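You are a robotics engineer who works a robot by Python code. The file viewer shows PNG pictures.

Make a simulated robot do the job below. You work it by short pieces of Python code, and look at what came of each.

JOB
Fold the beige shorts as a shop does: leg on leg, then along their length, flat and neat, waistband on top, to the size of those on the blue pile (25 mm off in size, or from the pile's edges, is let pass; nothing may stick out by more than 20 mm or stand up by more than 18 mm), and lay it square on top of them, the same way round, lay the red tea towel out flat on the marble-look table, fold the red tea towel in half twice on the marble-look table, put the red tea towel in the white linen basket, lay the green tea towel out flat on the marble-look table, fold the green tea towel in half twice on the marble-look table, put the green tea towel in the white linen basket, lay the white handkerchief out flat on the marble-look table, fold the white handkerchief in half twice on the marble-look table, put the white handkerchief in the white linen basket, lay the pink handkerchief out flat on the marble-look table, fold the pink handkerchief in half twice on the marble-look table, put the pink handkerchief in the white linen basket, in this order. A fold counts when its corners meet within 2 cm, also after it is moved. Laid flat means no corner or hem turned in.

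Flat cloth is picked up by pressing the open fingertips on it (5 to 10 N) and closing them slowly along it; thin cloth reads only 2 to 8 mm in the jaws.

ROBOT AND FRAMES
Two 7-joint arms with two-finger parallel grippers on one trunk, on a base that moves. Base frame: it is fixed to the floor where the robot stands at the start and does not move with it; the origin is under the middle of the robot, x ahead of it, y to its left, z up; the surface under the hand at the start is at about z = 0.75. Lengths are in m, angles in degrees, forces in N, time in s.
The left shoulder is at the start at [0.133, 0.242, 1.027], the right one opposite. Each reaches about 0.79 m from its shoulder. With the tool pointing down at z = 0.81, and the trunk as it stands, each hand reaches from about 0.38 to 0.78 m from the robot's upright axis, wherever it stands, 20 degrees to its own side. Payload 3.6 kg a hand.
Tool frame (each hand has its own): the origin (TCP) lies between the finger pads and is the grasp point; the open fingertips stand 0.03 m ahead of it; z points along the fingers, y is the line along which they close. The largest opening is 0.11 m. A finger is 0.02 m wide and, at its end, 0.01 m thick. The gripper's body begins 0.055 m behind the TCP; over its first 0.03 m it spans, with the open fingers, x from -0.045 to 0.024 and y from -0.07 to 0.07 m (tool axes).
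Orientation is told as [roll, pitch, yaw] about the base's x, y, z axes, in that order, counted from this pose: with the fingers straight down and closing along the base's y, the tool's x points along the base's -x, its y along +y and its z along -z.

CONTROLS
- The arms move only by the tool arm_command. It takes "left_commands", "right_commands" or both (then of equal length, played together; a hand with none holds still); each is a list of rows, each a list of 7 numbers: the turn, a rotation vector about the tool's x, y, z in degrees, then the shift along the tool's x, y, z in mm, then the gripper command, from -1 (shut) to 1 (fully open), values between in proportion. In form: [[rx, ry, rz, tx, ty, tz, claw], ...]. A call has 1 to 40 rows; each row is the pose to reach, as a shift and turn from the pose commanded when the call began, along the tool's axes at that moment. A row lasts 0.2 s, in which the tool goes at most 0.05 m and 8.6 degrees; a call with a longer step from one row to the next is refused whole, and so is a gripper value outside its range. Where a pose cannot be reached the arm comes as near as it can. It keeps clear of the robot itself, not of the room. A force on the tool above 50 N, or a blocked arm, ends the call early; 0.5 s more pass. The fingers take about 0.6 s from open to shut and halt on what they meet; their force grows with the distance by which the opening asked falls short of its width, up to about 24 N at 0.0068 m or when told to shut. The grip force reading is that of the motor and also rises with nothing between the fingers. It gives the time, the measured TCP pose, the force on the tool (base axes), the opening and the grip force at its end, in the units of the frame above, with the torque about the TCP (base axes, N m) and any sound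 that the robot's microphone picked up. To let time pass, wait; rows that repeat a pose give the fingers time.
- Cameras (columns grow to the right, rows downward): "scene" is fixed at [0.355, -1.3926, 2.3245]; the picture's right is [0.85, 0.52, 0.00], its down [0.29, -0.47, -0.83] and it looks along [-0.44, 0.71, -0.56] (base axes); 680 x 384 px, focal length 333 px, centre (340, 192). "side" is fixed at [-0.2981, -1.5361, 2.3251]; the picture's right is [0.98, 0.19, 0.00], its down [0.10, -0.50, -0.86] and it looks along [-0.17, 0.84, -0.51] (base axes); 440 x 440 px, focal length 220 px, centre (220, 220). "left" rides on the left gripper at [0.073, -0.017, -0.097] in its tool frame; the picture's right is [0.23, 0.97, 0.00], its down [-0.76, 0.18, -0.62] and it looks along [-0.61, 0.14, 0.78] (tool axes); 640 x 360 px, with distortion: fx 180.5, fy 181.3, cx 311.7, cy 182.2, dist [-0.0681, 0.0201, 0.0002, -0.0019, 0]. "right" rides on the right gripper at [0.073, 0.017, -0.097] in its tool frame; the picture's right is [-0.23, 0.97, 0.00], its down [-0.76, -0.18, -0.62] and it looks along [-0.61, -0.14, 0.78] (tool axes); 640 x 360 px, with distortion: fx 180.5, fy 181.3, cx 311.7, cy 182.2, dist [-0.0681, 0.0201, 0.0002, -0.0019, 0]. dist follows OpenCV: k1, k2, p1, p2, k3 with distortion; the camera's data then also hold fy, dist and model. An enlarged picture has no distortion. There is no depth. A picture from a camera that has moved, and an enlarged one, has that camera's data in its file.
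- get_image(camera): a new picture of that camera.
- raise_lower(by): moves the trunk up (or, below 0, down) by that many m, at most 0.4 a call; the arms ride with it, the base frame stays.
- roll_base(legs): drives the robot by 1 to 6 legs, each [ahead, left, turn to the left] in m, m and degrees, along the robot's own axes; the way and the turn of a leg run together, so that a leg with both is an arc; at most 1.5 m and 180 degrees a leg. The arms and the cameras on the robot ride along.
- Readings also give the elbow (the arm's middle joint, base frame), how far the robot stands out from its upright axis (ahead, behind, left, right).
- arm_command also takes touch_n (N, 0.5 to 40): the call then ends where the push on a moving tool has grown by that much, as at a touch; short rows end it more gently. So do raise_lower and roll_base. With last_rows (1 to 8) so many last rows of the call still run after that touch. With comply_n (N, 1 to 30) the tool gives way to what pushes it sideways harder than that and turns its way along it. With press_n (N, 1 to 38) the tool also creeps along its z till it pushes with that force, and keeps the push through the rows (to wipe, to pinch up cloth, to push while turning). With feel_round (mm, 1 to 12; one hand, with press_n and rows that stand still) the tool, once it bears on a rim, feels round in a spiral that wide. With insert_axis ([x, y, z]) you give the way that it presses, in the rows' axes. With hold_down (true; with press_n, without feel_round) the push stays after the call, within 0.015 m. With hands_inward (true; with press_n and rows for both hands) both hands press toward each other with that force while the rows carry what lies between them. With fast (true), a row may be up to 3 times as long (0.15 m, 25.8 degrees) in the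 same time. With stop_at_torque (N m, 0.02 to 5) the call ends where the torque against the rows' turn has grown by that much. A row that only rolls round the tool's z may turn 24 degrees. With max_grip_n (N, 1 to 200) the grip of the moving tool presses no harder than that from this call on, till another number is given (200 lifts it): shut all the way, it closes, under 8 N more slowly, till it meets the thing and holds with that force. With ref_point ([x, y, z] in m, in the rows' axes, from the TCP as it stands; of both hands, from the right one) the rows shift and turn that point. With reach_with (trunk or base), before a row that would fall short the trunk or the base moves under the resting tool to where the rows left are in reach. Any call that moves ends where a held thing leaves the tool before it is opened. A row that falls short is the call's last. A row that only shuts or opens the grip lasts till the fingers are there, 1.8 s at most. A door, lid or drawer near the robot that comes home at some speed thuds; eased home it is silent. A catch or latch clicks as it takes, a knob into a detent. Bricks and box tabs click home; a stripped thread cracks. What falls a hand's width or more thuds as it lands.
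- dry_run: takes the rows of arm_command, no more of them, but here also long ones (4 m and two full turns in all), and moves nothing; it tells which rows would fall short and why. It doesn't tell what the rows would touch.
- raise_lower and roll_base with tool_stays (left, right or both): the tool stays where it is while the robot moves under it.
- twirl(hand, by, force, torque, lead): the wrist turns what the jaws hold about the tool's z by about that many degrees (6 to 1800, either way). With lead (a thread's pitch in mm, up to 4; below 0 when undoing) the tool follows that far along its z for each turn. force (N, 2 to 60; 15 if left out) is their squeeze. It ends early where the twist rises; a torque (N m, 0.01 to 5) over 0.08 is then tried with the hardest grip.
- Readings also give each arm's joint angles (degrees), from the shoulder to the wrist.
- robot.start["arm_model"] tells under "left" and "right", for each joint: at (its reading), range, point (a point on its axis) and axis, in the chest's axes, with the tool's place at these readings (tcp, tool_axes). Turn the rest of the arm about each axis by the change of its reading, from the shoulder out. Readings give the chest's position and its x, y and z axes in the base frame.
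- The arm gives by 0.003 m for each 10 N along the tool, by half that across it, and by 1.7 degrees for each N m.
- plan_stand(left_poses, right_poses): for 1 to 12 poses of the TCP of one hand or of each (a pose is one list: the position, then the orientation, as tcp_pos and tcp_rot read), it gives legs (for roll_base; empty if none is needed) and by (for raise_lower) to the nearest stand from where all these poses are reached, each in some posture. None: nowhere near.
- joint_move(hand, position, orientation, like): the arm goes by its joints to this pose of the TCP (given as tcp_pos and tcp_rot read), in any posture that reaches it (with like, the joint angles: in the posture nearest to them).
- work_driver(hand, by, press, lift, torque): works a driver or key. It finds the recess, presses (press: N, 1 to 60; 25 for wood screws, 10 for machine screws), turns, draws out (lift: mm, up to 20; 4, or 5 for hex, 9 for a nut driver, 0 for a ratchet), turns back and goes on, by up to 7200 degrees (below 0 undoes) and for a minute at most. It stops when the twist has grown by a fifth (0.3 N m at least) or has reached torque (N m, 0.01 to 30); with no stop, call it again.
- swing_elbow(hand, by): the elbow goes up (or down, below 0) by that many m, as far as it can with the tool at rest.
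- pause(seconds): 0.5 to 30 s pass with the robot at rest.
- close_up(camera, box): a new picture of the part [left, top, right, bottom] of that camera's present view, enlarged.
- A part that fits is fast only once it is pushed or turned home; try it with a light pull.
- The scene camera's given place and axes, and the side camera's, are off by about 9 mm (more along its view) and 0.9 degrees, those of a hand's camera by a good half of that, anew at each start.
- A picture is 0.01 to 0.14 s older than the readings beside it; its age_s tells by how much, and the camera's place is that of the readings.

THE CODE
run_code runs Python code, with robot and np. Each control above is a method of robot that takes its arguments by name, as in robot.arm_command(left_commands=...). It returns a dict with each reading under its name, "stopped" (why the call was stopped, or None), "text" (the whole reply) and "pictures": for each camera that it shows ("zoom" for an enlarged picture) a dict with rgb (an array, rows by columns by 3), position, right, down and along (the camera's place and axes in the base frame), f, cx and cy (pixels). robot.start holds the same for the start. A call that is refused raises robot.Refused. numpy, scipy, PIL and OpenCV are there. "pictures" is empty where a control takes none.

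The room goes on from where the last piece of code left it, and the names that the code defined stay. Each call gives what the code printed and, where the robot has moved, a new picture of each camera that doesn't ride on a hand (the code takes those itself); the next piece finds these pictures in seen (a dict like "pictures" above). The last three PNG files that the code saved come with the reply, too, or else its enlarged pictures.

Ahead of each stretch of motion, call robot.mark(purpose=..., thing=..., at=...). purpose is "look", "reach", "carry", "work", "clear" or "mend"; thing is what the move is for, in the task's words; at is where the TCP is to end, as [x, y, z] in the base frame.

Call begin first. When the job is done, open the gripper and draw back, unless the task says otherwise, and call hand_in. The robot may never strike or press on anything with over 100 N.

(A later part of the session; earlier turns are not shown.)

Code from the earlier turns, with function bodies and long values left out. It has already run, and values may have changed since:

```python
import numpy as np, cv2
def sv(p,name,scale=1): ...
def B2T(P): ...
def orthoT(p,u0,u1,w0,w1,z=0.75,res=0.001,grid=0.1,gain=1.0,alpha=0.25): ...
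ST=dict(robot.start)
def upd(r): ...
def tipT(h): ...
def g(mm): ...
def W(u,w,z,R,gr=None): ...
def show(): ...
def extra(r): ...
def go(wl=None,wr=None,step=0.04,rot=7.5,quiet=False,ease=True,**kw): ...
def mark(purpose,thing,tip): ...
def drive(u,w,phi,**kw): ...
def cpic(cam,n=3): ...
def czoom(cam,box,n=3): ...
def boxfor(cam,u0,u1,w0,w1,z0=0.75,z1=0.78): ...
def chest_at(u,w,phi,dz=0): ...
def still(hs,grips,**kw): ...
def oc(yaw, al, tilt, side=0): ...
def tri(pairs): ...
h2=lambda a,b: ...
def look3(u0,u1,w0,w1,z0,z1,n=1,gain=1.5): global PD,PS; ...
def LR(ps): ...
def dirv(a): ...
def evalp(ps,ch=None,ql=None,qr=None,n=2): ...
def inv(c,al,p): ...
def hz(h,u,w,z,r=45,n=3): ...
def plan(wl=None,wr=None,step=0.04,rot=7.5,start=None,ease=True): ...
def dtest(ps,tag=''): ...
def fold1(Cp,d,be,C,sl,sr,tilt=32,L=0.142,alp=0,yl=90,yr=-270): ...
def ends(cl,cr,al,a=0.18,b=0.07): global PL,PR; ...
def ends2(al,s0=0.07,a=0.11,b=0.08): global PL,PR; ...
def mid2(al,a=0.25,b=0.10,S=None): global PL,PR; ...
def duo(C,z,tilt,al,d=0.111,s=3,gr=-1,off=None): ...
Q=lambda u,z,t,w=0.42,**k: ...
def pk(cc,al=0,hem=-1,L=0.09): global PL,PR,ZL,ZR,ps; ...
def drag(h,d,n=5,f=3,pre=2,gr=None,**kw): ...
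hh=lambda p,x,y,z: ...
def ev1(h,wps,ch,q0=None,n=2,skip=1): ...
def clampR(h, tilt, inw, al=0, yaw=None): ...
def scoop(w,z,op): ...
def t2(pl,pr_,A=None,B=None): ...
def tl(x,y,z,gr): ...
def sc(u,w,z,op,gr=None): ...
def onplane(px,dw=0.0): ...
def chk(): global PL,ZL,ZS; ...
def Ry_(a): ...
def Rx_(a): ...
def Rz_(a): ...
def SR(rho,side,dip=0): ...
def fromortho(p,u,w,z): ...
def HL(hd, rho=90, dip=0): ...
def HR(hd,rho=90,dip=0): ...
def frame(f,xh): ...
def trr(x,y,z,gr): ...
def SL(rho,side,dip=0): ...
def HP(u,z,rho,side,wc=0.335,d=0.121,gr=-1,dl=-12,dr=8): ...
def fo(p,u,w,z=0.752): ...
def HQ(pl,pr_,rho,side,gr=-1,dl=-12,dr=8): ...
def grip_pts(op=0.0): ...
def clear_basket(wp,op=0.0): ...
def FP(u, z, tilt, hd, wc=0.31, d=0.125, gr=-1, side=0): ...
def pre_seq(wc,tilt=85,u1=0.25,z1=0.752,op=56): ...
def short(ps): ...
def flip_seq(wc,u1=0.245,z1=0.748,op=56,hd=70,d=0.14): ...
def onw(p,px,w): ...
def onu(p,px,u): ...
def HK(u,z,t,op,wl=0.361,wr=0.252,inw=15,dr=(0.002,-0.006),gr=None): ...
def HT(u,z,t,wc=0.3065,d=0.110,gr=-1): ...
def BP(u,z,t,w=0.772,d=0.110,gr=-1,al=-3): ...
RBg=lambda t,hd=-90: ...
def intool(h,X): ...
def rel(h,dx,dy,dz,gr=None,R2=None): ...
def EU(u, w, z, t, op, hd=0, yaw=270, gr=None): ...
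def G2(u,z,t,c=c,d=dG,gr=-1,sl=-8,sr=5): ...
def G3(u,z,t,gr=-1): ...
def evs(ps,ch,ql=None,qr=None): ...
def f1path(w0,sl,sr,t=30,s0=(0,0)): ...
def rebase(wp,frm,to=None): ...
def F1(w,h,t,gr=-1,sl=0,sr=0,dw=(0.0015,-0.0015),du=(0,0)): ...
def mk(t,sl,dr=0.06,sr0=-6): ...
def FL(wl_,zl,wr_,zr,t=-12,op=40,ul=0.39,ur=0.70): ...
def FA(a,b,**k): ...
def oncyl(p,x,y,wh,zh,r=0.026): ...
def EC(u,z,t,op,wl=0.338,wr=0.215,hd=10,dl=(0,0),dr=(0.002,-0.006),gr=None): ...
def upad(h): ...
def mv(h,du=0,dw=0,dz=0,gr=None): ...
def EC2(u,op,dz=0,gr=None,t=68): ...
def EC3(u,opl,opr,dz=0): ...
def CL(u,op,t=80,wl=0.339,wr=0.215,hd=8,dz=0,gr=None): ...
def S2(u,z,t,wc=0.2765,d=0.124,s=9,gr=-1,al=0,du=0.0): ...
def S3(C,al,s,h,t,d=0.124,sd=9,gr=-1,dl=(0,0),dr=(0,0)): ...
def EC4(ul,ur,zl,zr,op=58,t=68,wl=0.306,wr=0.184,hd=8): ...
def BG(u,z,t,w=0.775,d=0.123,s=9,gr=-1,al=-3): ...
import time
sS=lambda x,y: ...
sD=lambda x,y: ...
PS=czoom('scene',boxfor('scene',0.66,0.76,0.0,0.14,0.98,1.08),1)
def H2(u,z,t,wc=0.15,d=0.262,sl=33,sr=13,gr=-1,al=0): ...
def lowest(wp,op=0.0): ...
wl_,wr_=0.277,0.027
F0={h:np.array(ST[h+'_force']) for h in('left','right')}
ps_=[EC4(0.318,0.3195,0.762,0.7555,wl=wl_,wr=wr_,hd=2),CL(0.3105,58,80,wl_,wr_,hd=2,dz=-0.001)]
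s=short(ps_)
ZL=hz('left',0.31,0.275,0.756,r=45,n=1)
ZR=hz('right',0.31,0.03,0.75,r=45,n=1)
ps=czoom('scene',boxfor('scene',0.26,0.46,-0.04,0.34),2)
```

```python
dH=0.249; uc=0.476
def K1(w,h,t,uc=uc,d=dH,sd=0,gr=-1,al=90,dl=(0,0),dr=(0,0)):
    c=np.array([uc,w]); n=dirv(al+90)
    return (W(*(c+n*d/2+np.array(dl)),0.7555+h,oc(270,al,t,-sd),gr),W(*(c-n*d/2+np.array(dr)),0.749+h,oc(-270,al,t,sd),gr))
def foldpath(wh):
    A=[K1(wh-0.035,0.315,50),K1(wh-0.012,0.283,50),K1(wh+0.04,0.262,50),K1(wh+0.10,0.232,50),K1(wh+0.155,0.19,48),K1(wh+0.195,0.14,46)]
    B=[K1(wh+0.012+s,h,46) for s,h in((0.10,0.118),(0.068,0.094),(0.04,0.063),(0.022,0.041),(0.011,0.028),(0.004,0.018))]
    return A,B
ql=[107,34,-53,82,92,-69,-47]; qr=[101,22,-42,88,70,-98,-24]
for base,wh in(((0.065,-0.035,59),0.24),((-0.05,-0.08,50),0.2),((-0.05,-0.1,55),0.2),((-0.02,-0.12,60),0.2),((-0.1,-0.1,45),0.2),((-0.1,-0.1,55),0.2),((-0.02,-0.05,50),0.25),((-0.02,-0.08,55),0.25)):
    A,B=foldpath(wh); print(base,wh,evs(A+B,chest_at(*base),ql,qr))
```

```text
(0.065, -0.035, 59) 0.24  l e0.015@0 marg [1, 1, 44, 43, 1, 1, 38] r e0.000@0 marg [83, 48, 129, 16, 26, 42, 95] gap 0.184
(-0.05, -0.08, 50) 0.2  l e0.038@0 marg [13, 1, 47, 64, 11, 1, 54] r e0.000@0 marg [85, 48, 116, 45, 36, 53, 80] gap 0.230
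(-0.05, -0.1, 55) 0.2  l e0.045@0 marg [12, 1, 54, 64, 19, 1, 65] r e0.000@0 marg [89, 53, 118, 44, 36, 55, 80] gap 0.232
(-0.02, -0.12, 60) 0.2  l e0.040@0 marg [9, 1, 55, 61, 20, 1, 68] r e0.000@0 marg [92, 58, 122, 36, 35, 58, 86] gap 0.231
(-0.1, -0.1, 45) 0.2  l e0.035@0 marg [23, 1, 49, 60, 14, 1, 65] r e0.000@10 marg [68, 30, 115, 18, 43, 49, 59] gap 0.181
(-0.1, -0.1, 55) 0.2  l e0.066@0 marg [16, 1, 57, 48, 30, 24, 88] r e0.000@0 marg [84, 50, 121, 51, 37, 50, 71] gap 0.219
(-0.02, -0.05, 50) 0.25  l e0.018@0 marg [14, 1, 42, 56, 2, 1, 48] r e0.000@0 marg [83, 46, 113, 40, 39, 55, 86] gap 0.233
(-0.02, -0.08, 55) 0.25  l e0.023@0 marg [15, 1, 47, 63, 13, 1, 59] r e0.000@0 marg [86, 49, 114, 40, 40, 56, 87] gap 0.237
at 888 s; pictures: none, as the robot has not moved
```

```python
def foldpath(wh,t0=38):
    A=[K1(wh-0.035,0.315,t0),K1(wh-0.012,0.283,t0+2),K1(wh+0.04,0.262,t0+4),K1(wh+0.10,0.232,46),K1(wh+0.155,0.19,46),K1(wh+0.195,0.14,46)]
    B=[K1(wh+0.012+s,h,46) for s,h in((0.10,0.118),(0.068,0.094),(0.04,0.063),(0.022,0.041),(0.011,0.028),(0.004,0.018))]
    return A,B
for bu in(-0.02,0.06):
  for ph in(50,60,70):
    for dw in(0.36,0.44):
        A,B=foldpath(0.28); P_=[A[0],A[1],A[3],A[5],B[1],B[5]]
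        print(bu,ph,dw,evs(P_,chest_at(bu,0.28-dw,ph),ql,qr))
```

```text
-0.02 50 0.36  l e0.000@0 marg [14, 6, 40, 56, 5, 15, 64] r e0.000@6 marg [67, 36, 108, 47, 38, 41, 84] gap 0.229
-0.02 50 0.44  l e0.000@0 marg [17, 14, 29, 59, 14, 35, 86] r e0.021@6 marg [64, 20, 98, 9, 49, 42, 62] gap 0.205
-0.02 60 0.36  l e0.020@0 marg [16, 1, 55, 62, 16, 6, 77] r e0.000@6 marg [71, 55, 112, 42, 31, 41, 88] gap 0.239
-0.02 60 0.44  l e0.004@0 marg [24, 1, 54, 48, 22, 25, 97] r e0.000@6 marg [67, 38, 110, 30, 42, 40, 75] gap 0.220
-0.02 70 0.36  l e0.049@0 marg [9, 1, 57, 56, 25, 28, 101] r e0.000@0 marg [75, 54, 92, 37, 26, 48, 79] gap 0.233
-0.02 70 0.44  l e0.036@0 marg [20, 1, 57, 41, 33, 40, 113] r e0.000@6 marg [72, 59, 114, 48, 36, 40, 88] gap 0.264
0.06 50 0.36  l e0.000@0 marg [8, 13, 31, 34, 1, 30, 56] r e0.000@6 marg [65, 38, 102, 35, 36, 44, 103] gap 0.248
0.06 50 0.44  l e0.000@0 marg [12, 23, 27, 37, 10, 34, 72] r e0.000@6 marg [64, 20, 99, 27, 46, 44, 82] gap 0.235
0.06 60 0.36  l e0.000@0 marg [11, 6, 41, 46, 6, 14, 59] r e0.000@0 marg [67, 56, 105, 27, 30, 45, 109] gap 0.246
0.06 60 0.44  l e0.000@0 marg [14, 13, 32, 49, 15, 37, 81] r e0.000@6 marg [66, 42, 104, 40, 39, 43, 99] gap 0.246
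0.06 70 0.36  l e0.011@10 marg [5, 1, 52, 54, 12, 1, 69] r e0.000@0 marg [69, 54, 84, 21, 25, 50, 115] gap 0.211
0.06 70 0.44  l e0.000@0 marg [15, 3, 53, 60, 19, 17, 92] r e0.000@6 marg [69, 61, 107, 32, 34, 43, 107] gap 0.249
at 888 s; pictures: none, as the robot has not moved
```

```python
BS=(0.035,-0.10,57); wh=0.32
A,B=foldpath(wh); 
print(evs(A+B,chest_at(*BS),ql,qr))
end=tuple(rebase(x,BS) for x in K1(wh-0.045,0.325,38))
print([np.round(B2T(x[0]),3) for x in end])
def K0(u,w,h,t,al=0): return K1(w,h,t,uc=u,al=al)
ps_=[K0(0.3115,0.152,0.02,78),K0(0.33,0.152,0.09,68),K0(0.37,0.145,0.19,55),K0(0.375,0.10,0.28,45,8),K0(0.345,0.03,0.32,40,22),end]
res=plan(*LR(ps_)); print([round(float(np.linalg.norm(a[0]-b[0])),3) for a,b in zip(res['left'],res['right'])])
print(short(ps_),evalp(ps_))
```

```text
l e0.000@0 marg [14, 13, 35, 51, 12, 21, 73] r e0.000@11 marg [66, 39, 106, 44, 39, 42, 94] gap 0.242
[array([0.243, 0.085, 1.08 ]), array([ 0.377, -0.125,  1.074])]
[0.249, 0.249, 0.249, 0.248, 0.248, 0.25, 0.251, 0.25, 0.248, 0.249, 0.249, 0.248, 0.248, 0.249]
(14, 'L-', 'left hand would fall short: row 14 (row 14: the arm would meet the other arm; short by 0.009 m and 1.0 degrees; another posture of the arm reaches the last pose; with reach_with the robot looks for a place from which the rows are in reach)')  l e0.078/30 marg [17, 1, 55, 8, 10, 1, 93] minelbz 0.74 r e0.050/10 marg [40, 1, 68, 10, 111, 1, 71] minelbz 0.76 gap 0.059
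at 888 s; pictures: scene, side
```

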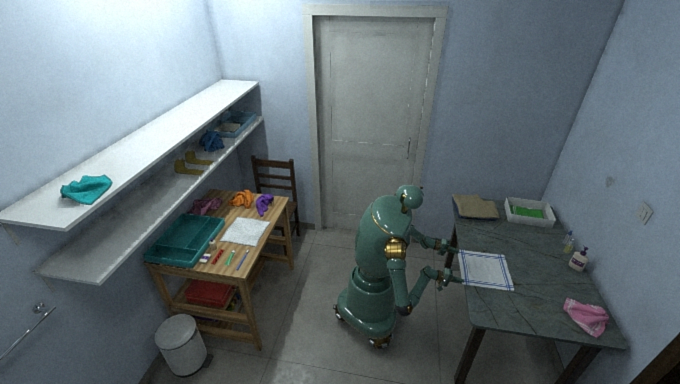

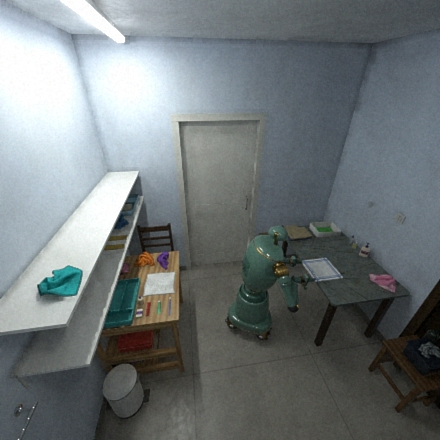

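```python
def RB2(P_,BS): return [tuple(rebase(x,BS) for x in p) for p in P_]
def liftpath(end):
    ce=(B2T(end[0][0])+B2T(end[1][0]))/2; ae=np.degrees(np.arctan2(*(B2T(end[0][0])-B2T(end[1][0]))[[1,0]]))-90
    return [K0(0.3115,0.152,0.02,78),K0(0.345,0.152,0.08,66),K0(0.41,0.15,0.18,58),K0(0.44,0.125,0.275,52,ae*0.2),K0((0.44+ce[0])/2+0.02,(0.125+ce[1])/2,0.32,44,ae*0.6),end]
for BS,wh,t0 in(((0.035,-0.10,57),0.34,38),((0.05,-0.10,62),0.34,38),((0.05,-0.10,62),0.36,44),((0.06,-0.08,66),0.36,40),((0.06,-0.08,60),0.36,40)):
    A,B=foldpath(wh,t0); end=RB2([K1(wh-0.04,0.32,t0)],BS)[0]
    P1=liftpath(end); s1=short(P1); s2=short(P1+RB2(A[1:]+B,BS))
    print(BS,wh,t0,s1[1],s2[:2],s2[2][:200])
```

```text
(0.035, -0.1, 57) 0.34 38 -- (30, '--') every row is in reach
(0.05, -0.1, 62) 0.34 38 -- (32, '--') every row is in reach
(0.05, -0.1, 62) 0.36 44 -- (32, '--') every row is in reach
(0.06, -0.08, 66) 0.36 40 -- (32, 'L-') left hand would fall short: row 18, 19, 20 (row 18: the arm would meet the other arm; short by 0.011 m and 0.0 degrees; another posture of the arm reaches the last pose; with reach_with the robot look
(0.06, -0.08, 60) 0.36 40 -- (30, '--') every row is in reach
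at 888 s; pictures: scene, side
```

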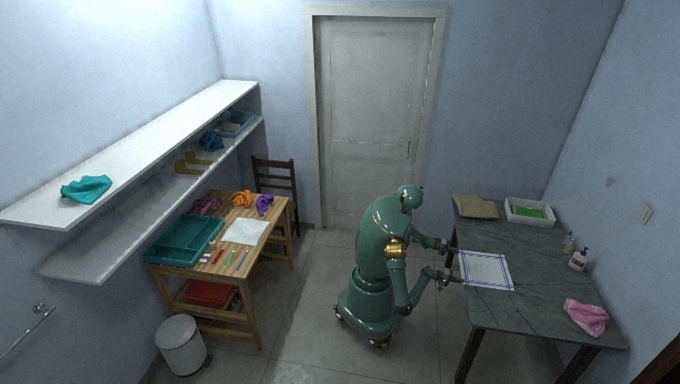

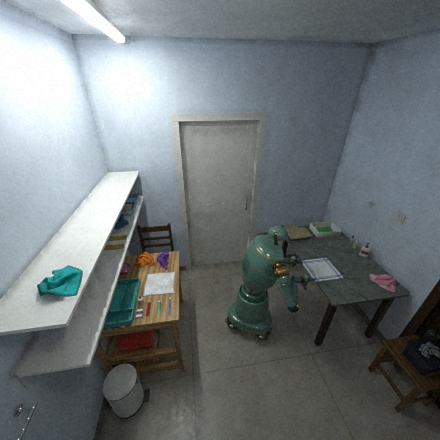

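```python
BS=(0.045,-0.10,58); wh=0.345
A,B=foldpath(wh,40); end=RB2([K1(wh-0.04,0.322,40)],BS)[0]
P1=liftpath(end); s2=short(P1+RB2(A[1:]+B,BS)); print(s2); assert s2[1]=='--'
mark('work','white handkerchief, first fold',tuple(B2T(end[0][0])))
go(*LR(P1),step=0.03,rot=6)
```

```text
(30, '--', 'every row is in reach')
  >> left joints allow a turn about the tool's z of: [270.0, -120.0] | right joints allow a turn about the tool's z of: [220.0, -160.0]
left tip [0.2638 0.1004 1.0768] rot [40.1, 0.2, -38.9] F [-0.1, 0.6, -1.7] w 0.002 gf 23.8 elb [0.112 0.315 1.238] q [152.0, -8.7, -93.4, 81.6, 149.0, -135.4, 75.3]
right tip [ 0.3911 -0.1112  1.0712] rot [-40.0, 0.1, 141.2] F [-0.3, -0.3, -1.3] w 0.002 gf 23.9 elb [ 0.146 -0.265  0.991] q [93.9, 35.2, -20.2, 96.0, 125.5, -145.7, -24.9]
t 893.9 base [-0.243  0.151] -0.6 chest [-0.129  0.15   1.035] stopped None
at 894 s; pictures: scene, side
```

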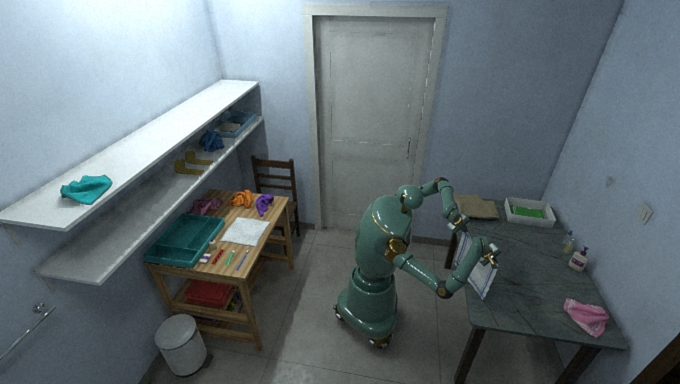

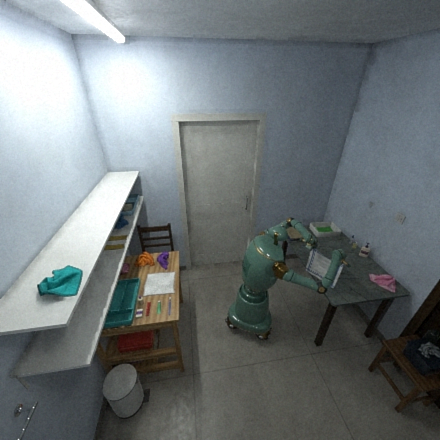

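```python
mark('work','white handkerchief, first fold',(0.352,0.305,1.077))
drive(*BS)
time.sleep(2)
look3(0.30,0.65,0.22,0.40,0.75,1.10,n=1,gain=1.3)
PL=cpic('left',1); PR=cpic('right',1); sv(np.clip(np.vstack([PL['rgb'],PR['rgb']])*1.2,0,255),'c.png',1.5)
```

```text
left tip [0.3511 0.3065 1.077 ] rot [40.1, 0.2, 20.3] F [-0.3, 0.1, -1.9] w 0.002 gf 24.1 elb [0.09  0.287 1.239] q [152.2, -8.8, -93.7, 81.2, 149.4, -135.4, 75.4]
right tip [0.5987 0.3062 1.0714] rot [-40.0, 0.1, -160.1] F [-0.1, 0.0, -1.2] w 0.002 gf 23.9 elb [0.603 0.017 0.991] q [94.0, 35.1, -20.2, 95.8, 125.4, -145.8, -25.0]
t 897.9 base [ 0.046 -0.101] 58.5 chest [ 0.105 -0.004  1.035] stopped None
at 900 s; pictures: scene, side, a.png, b.png, c.png
```

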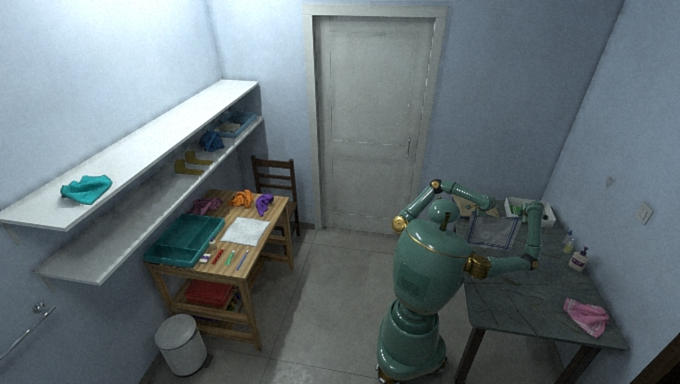

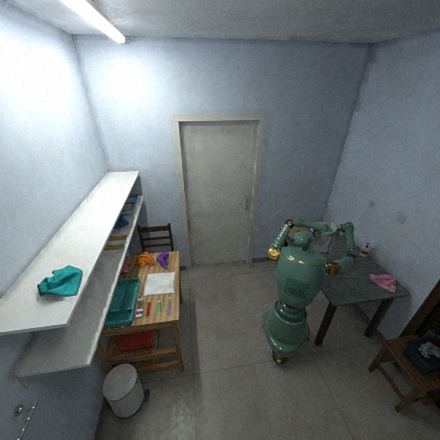

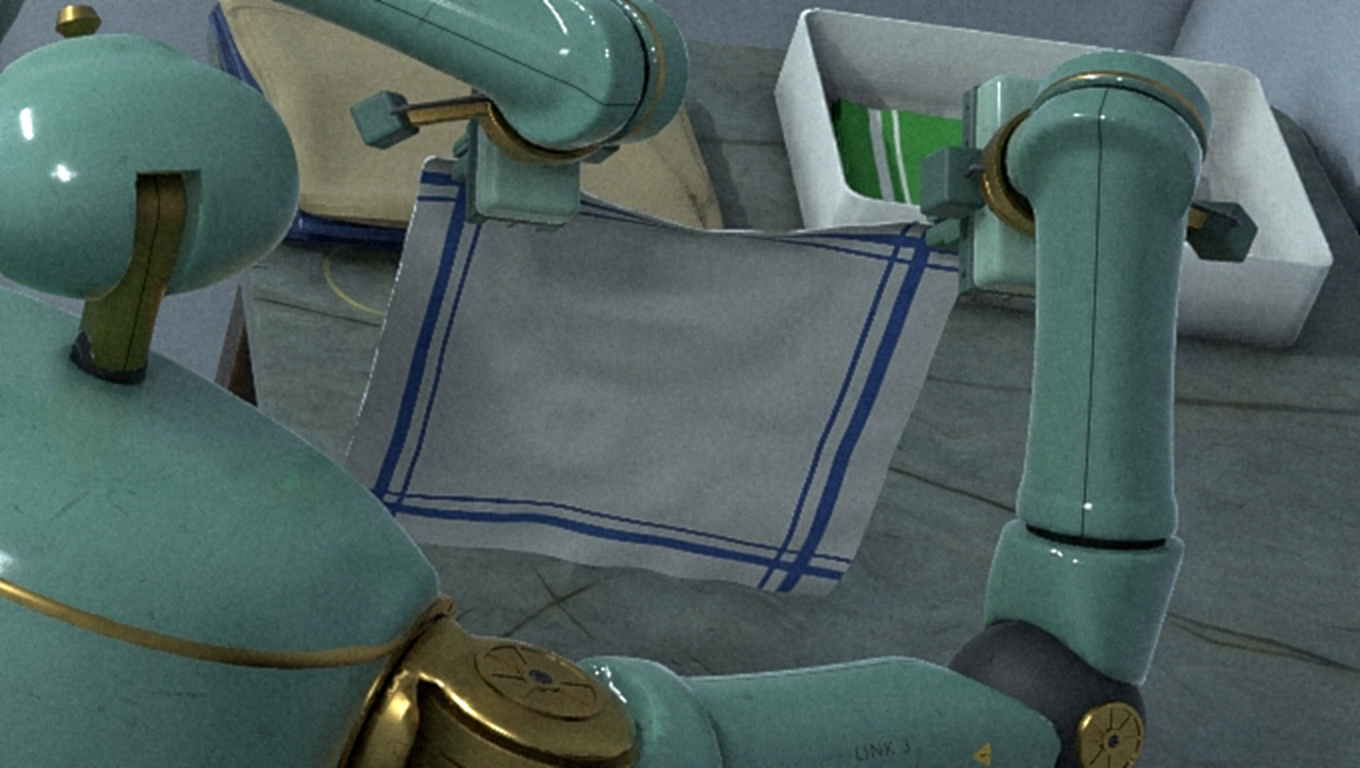

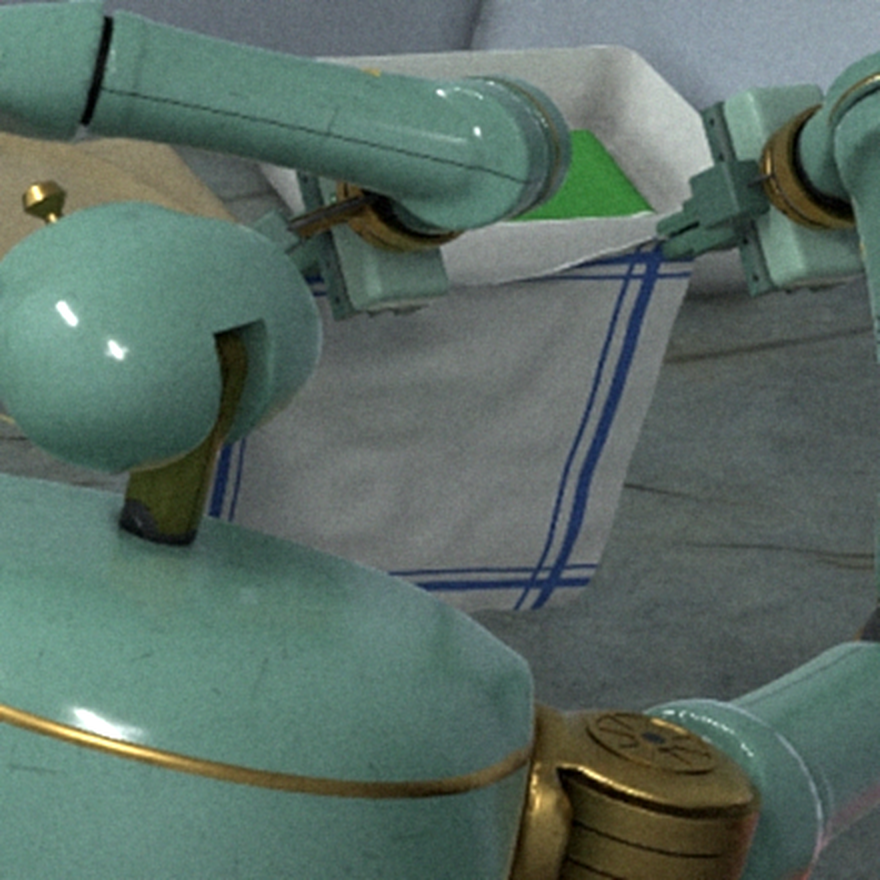

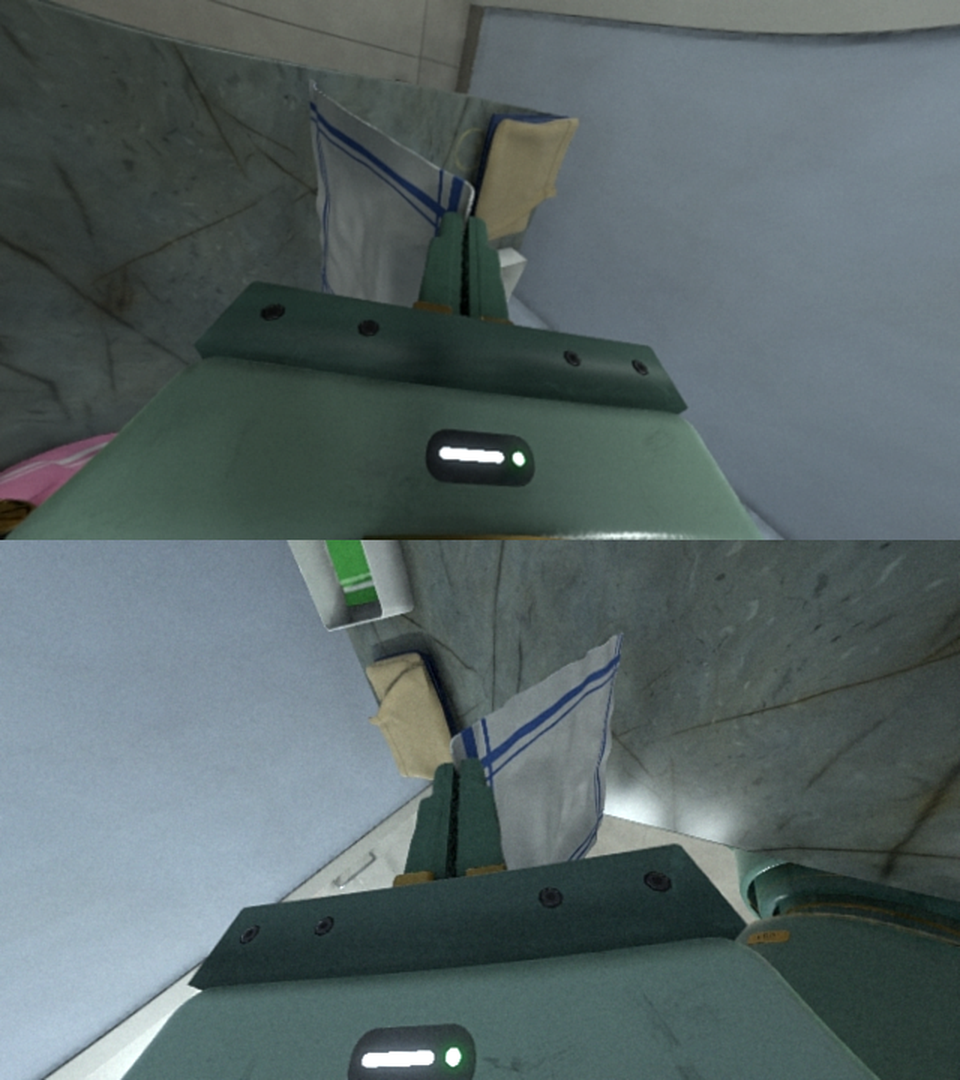

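```python
print(tri([(PS,h2(831,594)),(PR,(621/1.5,(634-540)/1.5))]))
A=[K1(wh-0.02,0.285,41),K1(wh+0.005,0.272,42),K1(wh+0.05,0.256,44),K1(wh+0.10,0.228,46),K1(wh+0.15,0.188,46),K1(wh+0.185,0.145,46)]
s=short(A); print(s); assert s[1]=='--'
mark('work','white handkerchief, first fold',(0.352,wh+0.185,0.90))
go(*LR(A),step=0.02,rot=5)
ps=czoom('scene',boxfor('scene',0.30,0.65,0.30,0.56,0.75,0.9),2); sv(np.clip(ps['rgb']*1.3,0,255),'a.png',2)
PL=cpic('left',2); PR=cpic('right',2); sv(np.clip(np.vstack([PL['rgb'],PR['rgb']])*1.3,0,255),'c.png',1.5)
```

```text
(array([0.6131, 0.3058, 0.791 ]), array([3.2, 3.2]))
(9, '--', 'every row is in reach')
  >> left joints allow a turn about the tool's z of: [220.0, -120.0] | right joints allow a turn about the tool's z of: [280.0, -90.0]
left tip [0.3521 0.5301 0.9004] rot [45.8, -0.1, 19.9] F [1.6, 0.5, -1.9] w 0.002 gf 23.4 elb [0.065 0.409 1.067] q [115.9, 7.1, -95.9, 79.2, 94.2, -119.4, 52.3]
right tip [0.601  0.5297 0.8943] rot [-46.1, 0.1, -160.1] F [-2.2, -0.9, -1.3] w 0.002 gf 24.4 elb [0.499 0.125 0.933] q [85.3, 6.3, -17.0, 54.7, 61.8, -89.4, -81.8]
t 904.0 base [ 0.046 -0.101] 58.5 chest [ 0.106 -0.003  1.035] stopped None
at 904 s; pictures: scene, side, a.png, c.png
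```

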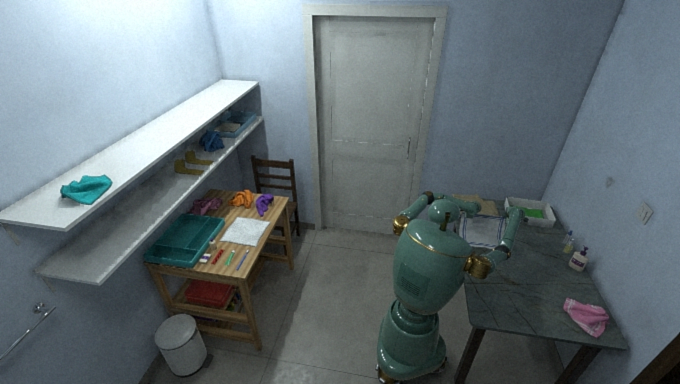

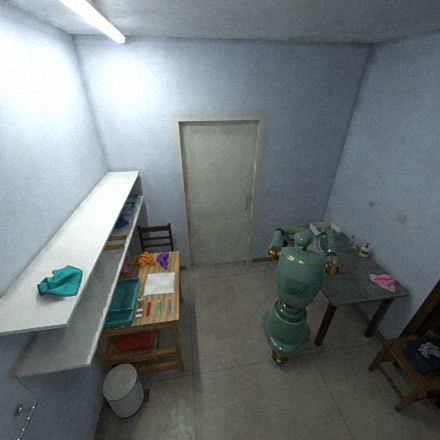

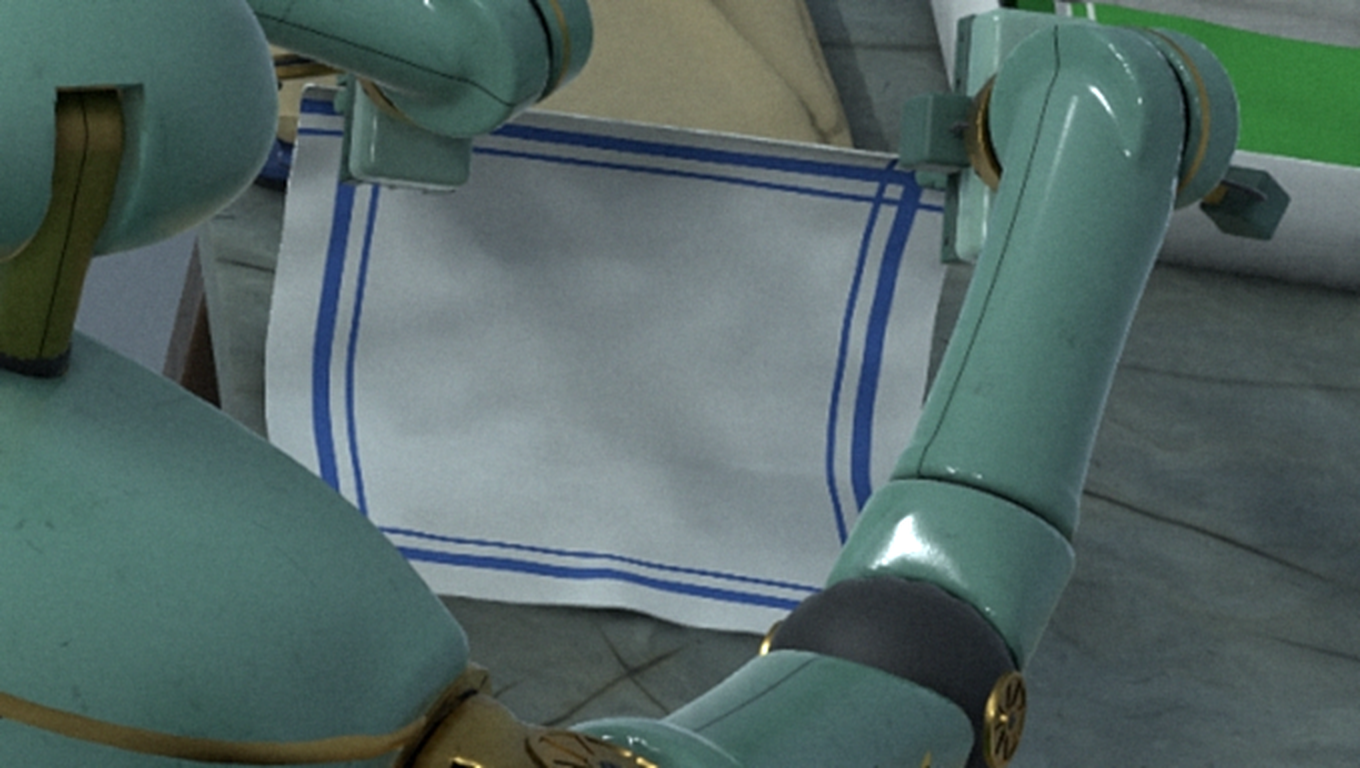

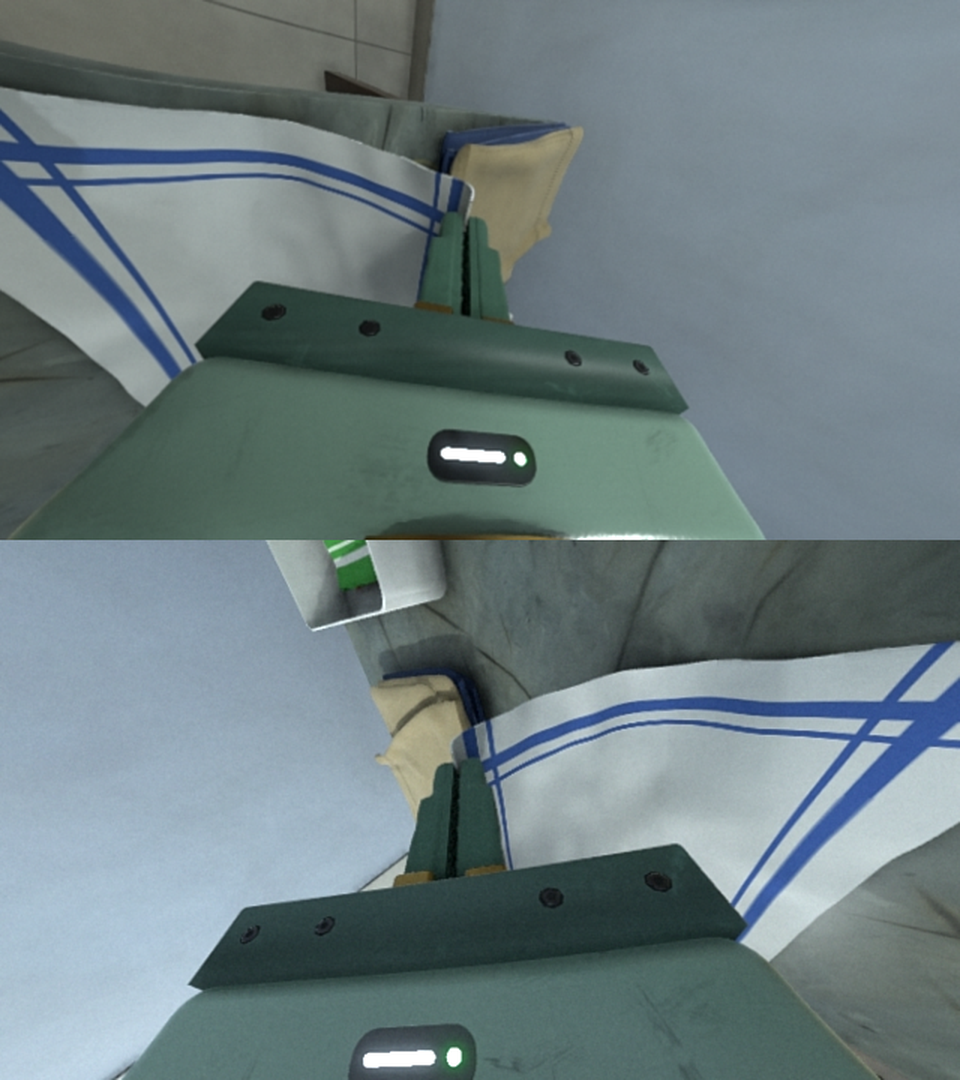

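```python
a=orthoT(PL,0.30,0.50,0.28,0.48,z=0.7565,res=0.0004,grid=0.02,gain=1.5); b=orthoT(PR,0.46,0.66,0.28,0.48,z=0.750,res=0.0004,grid=0.02,gain=1.5)
c_=orthoT(ps,0.30,0.66,0.28,0.48,z=0.751,res=0.0006,grid=0.02,gain=1.4)
sv(np.hstack([a,b]),'a.png',1.5); sv(c_,'b.png',1.5)
```

```text
at 904 s; pictures: a.png, b.png
```

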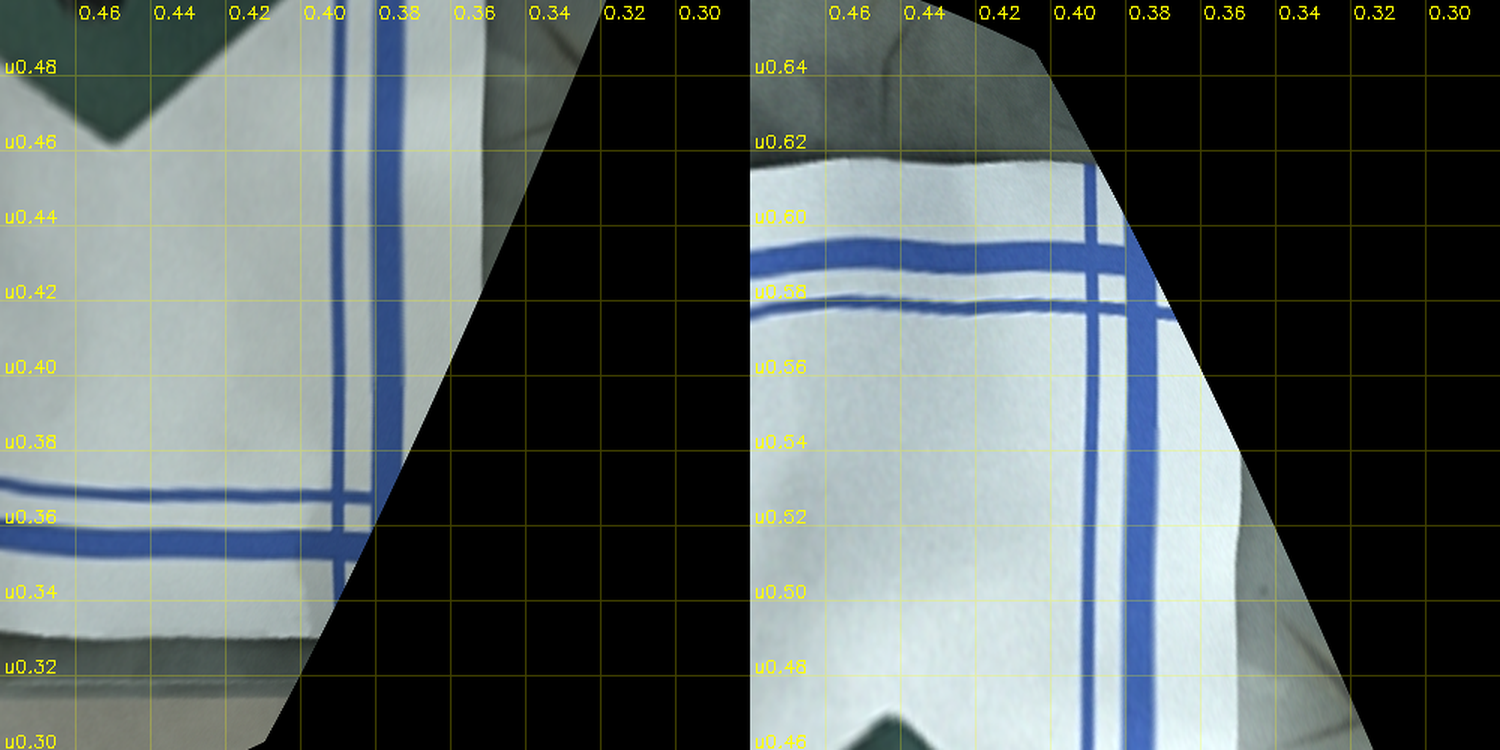

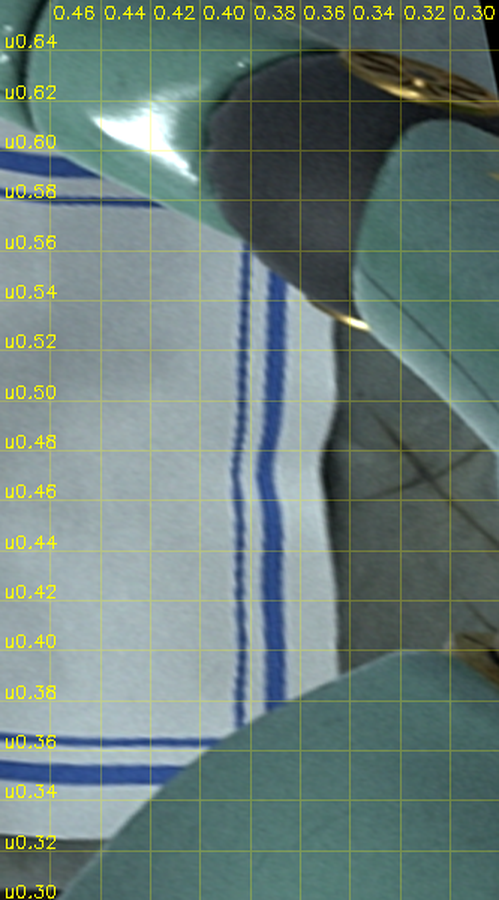

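```python
Cw=0.351+0.012
def K2(s,h,t=46,gr=-1): return K1(Cw+s,h,t,uc=0.4738,d=0.246,gr=gr)
B=[K2(s,h) for s,h in((0.135,0.135),(0.10,0.118),(0.068,0.094),(0.04,0.063),(0.022,0.041),(0.012,0.028))]
s=short(B+[K2(0.004,0.017)]); print(s); assert s[1]=='--'
mark('work','white handkerchief, first fold',(0.351,Cw+0.004,0.773))
go(*LR(B),step=0.018,rot=5)
def ends2(w0=0.32,w1=0.52):
    global PL,PR
    PL=cpic('left',2); PR=cpic('right',2)
    a=orthoT(PL,0.30,0.44,w0,w1,z=0.7565,res=0.0003,grid=0.02,gain=1.5); b=orthoT(PR,0.51,0.65,w0,w1,z=0.750,res=0.0003,grid=0.02,gain=1.5)
    sv(np.vstack([b,a]),'a.png',1.3); sv(np.clip(np.vstack([PL['rgb'],PR['rgb']])*1.3,0,255),'c.png',1.5)
ends2()
ps=czoom('scene',boxfor('scene',0.30,0.65,0.30,0.56,0.75,0.8),2); sv(np.clip(ps['rgb']*1.3,0,255),'b.png',2)
```

```text
(7, '--', 'every row is in reach')
  >> left joints allow a turn about the tool's z of: [260.0, -90.0] | right joints allow a turn about the tool's z of: [280.0, -100.0] | the right forearm leant on something, up to 17 N | stops so far: 1 | stopped in row 12 (right hand): the arm was blocked (forearm on something outside); the commanded pose is now the measured one
left tip [0.3503 0.395  0.8075] rot [46.1, -0.1, 20.0] F [-0.3, 0.0, -1.9] w 0.002 gf 24.1 elb [0.112 0.376 1.048] q [113.2, -3.7, -107.5, 92.8, 102.8, -126.3, 83.7]
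right tip [0.5969 0.3956 0.8044] rot [-45.6, 0.0, -159.8] F [-0.3, 0.0, -1.2] w 0.002 gf 24.5 elb [0.508 0.007 0.809] q [55.1, 18.7, -10.2, 93.6, 69.9, -98.9, -74.6]
t 906.9 base [ 0.046 -0.101] 58.5 chest [ 0.105 -0.003  1.036] stopped stopped in row 12 (right hand): the arm was blocked (forearm on something outside); the commanded pose is now the measured one
at 907 s; pictures: scene, side, a.png, c.png, b.png
```

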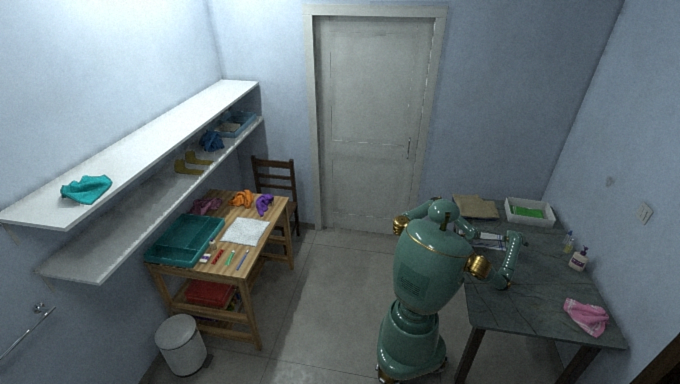

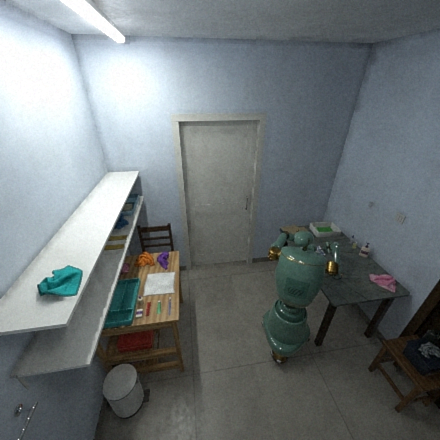

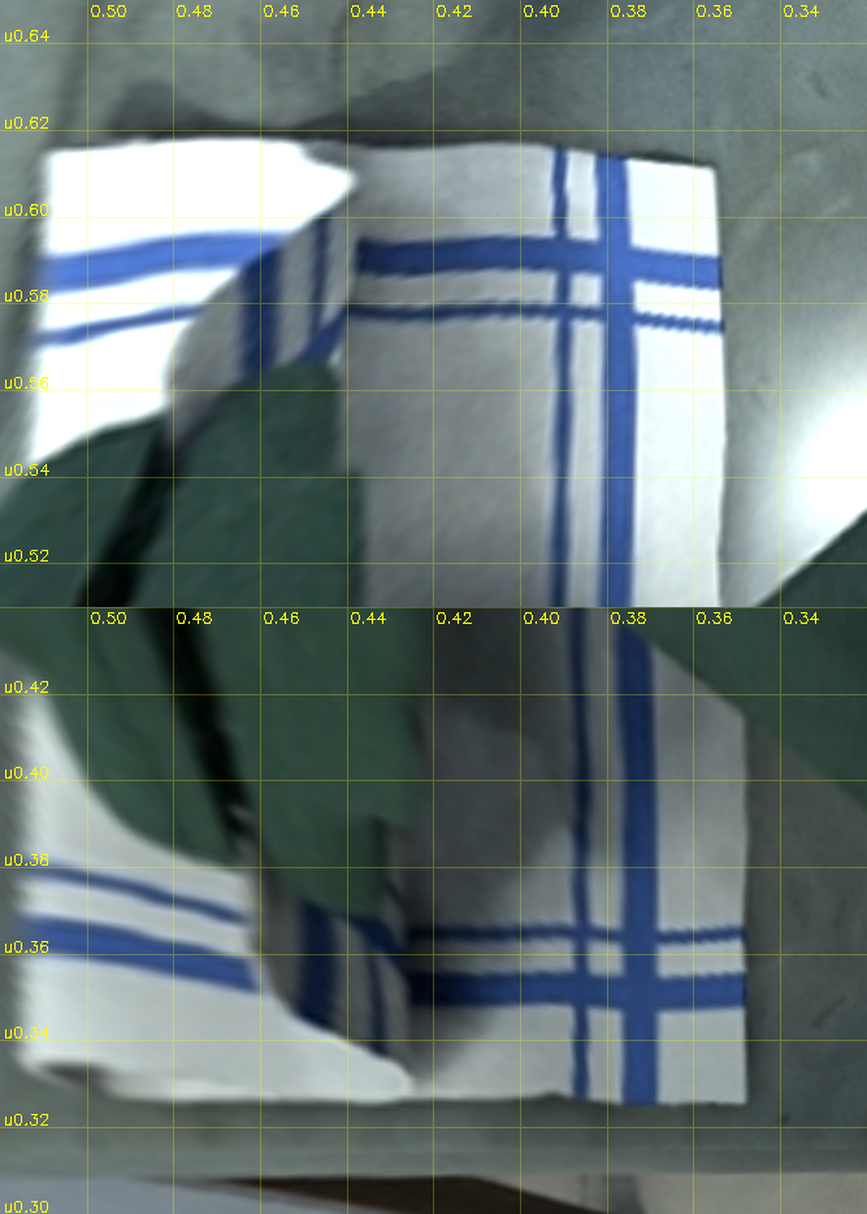

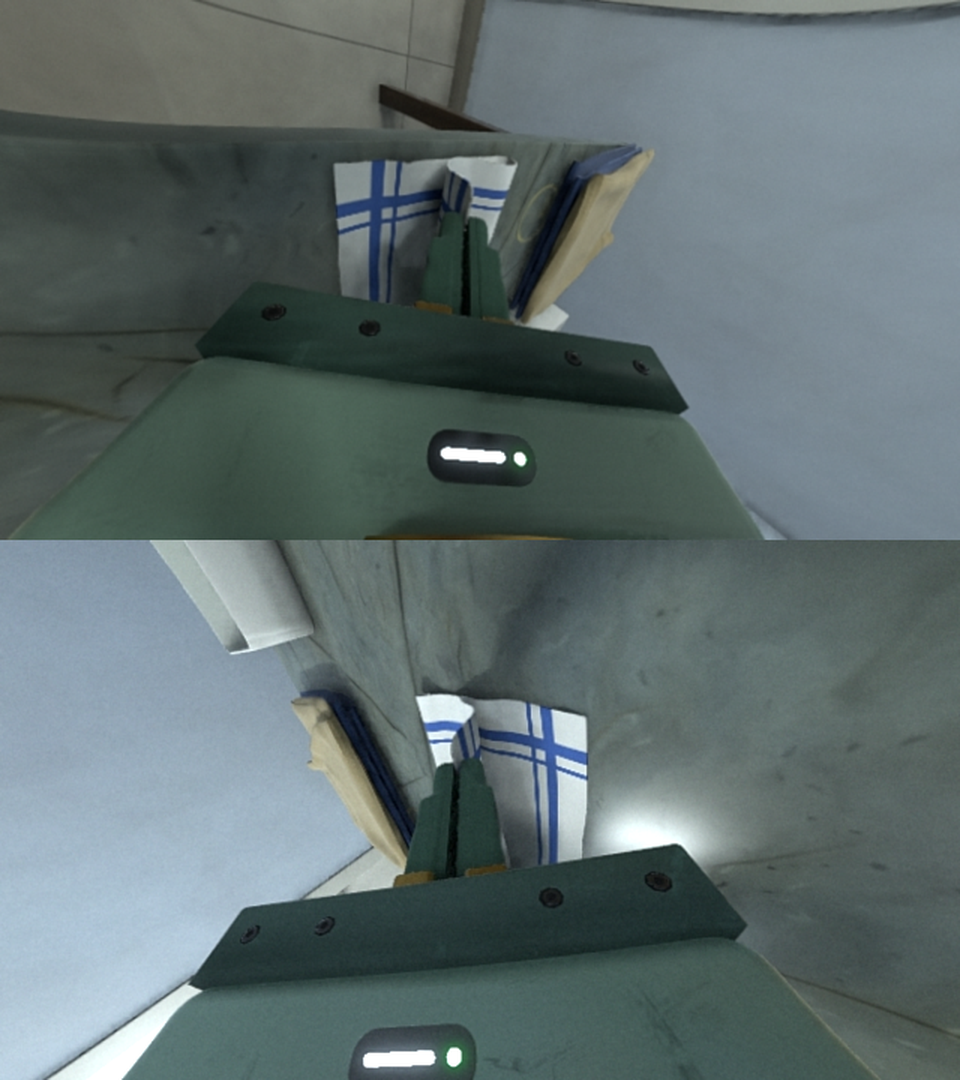

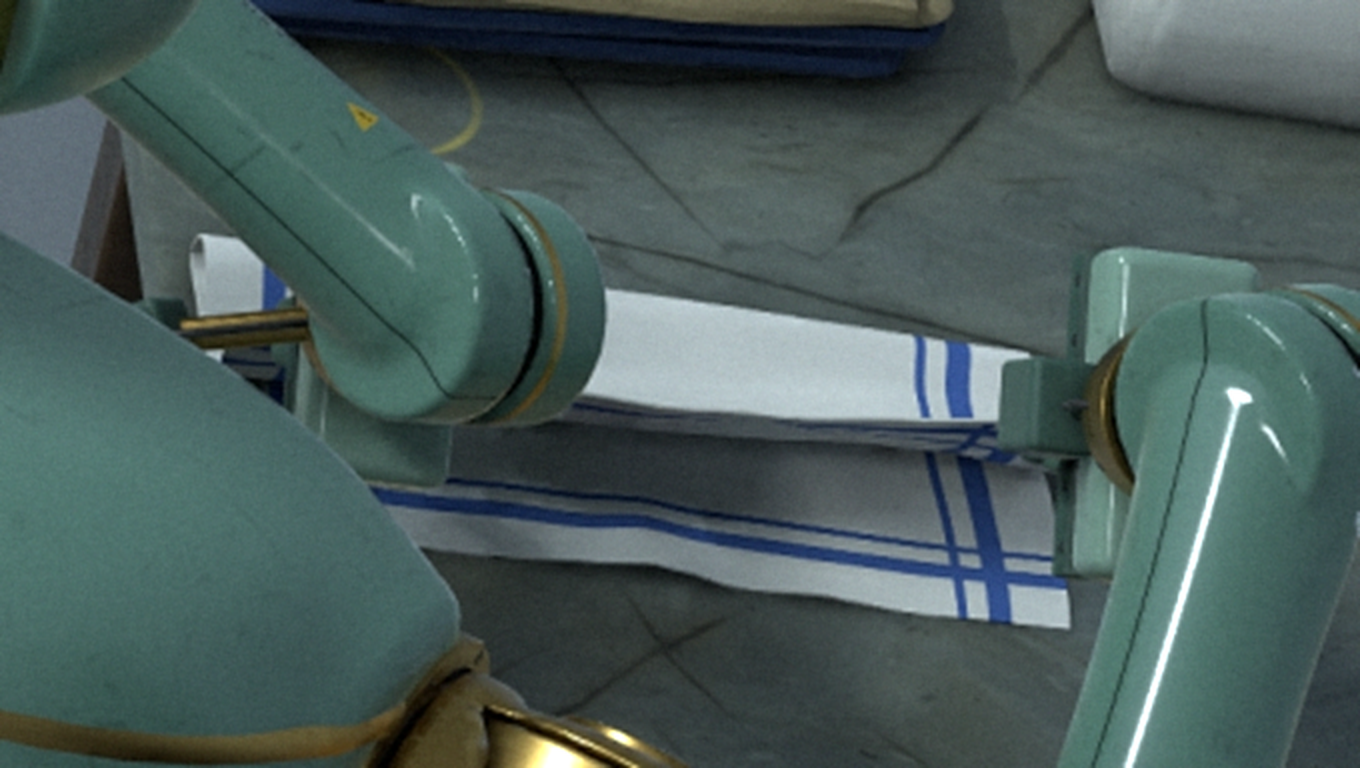

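```python
mark('mend','right elbow clear of the table',tuple(tipT('right')))
r=upd(robot.swing_elbow(hand='right',by=0.14)); extra(r); print(r['text'][:300]); show()
```

```text
>> stops so far: 1
t: 908.9
left_tcp_pos: [0.2024, 0.4712, 0.8287]
left_tcp_rot: [46.1, -0.1, 19.9]
left_force: [-0.5, -0.1, -2.1]
left_ft_torque: [0.22, 0.01, -0.07]
left_grip_width: 0.002
left_gripper_force: 23.9
left_joint angles: [113.2, -3.8, -107.5, 92.6, 102.7, -126.3, 83.5]
left_elbow: [-0.0231, 0.392, 1.0479]
left tip [0.3514 0.3952 0.8079] rot [46.1, -0.1, 19.9] F [-0.5, -0.1, -2.1] w 0.002 gf 23.9 elb [0.112 0.376 1.048] q [113.2, -3.8, -107.5, 92.6, 102.7, -126.3, 83.5]
right tip [0.5971 0.3953 0.8048] rot [-45.9, 0.2, -159.8] F [0.0, -0.2, -1.3] w 0.002 gf 24.0 elb [ 0.616 -0.052  0.948] q [83.9, 49.3, -68.3, 93.9, 80.6, -56.6, -62.5]
t 908.9 base [ 0.046 -0.101] 58.5 chest [ 0.105 -0.004  1.036] stopped None
at 909 s; pictures: scene, side
```

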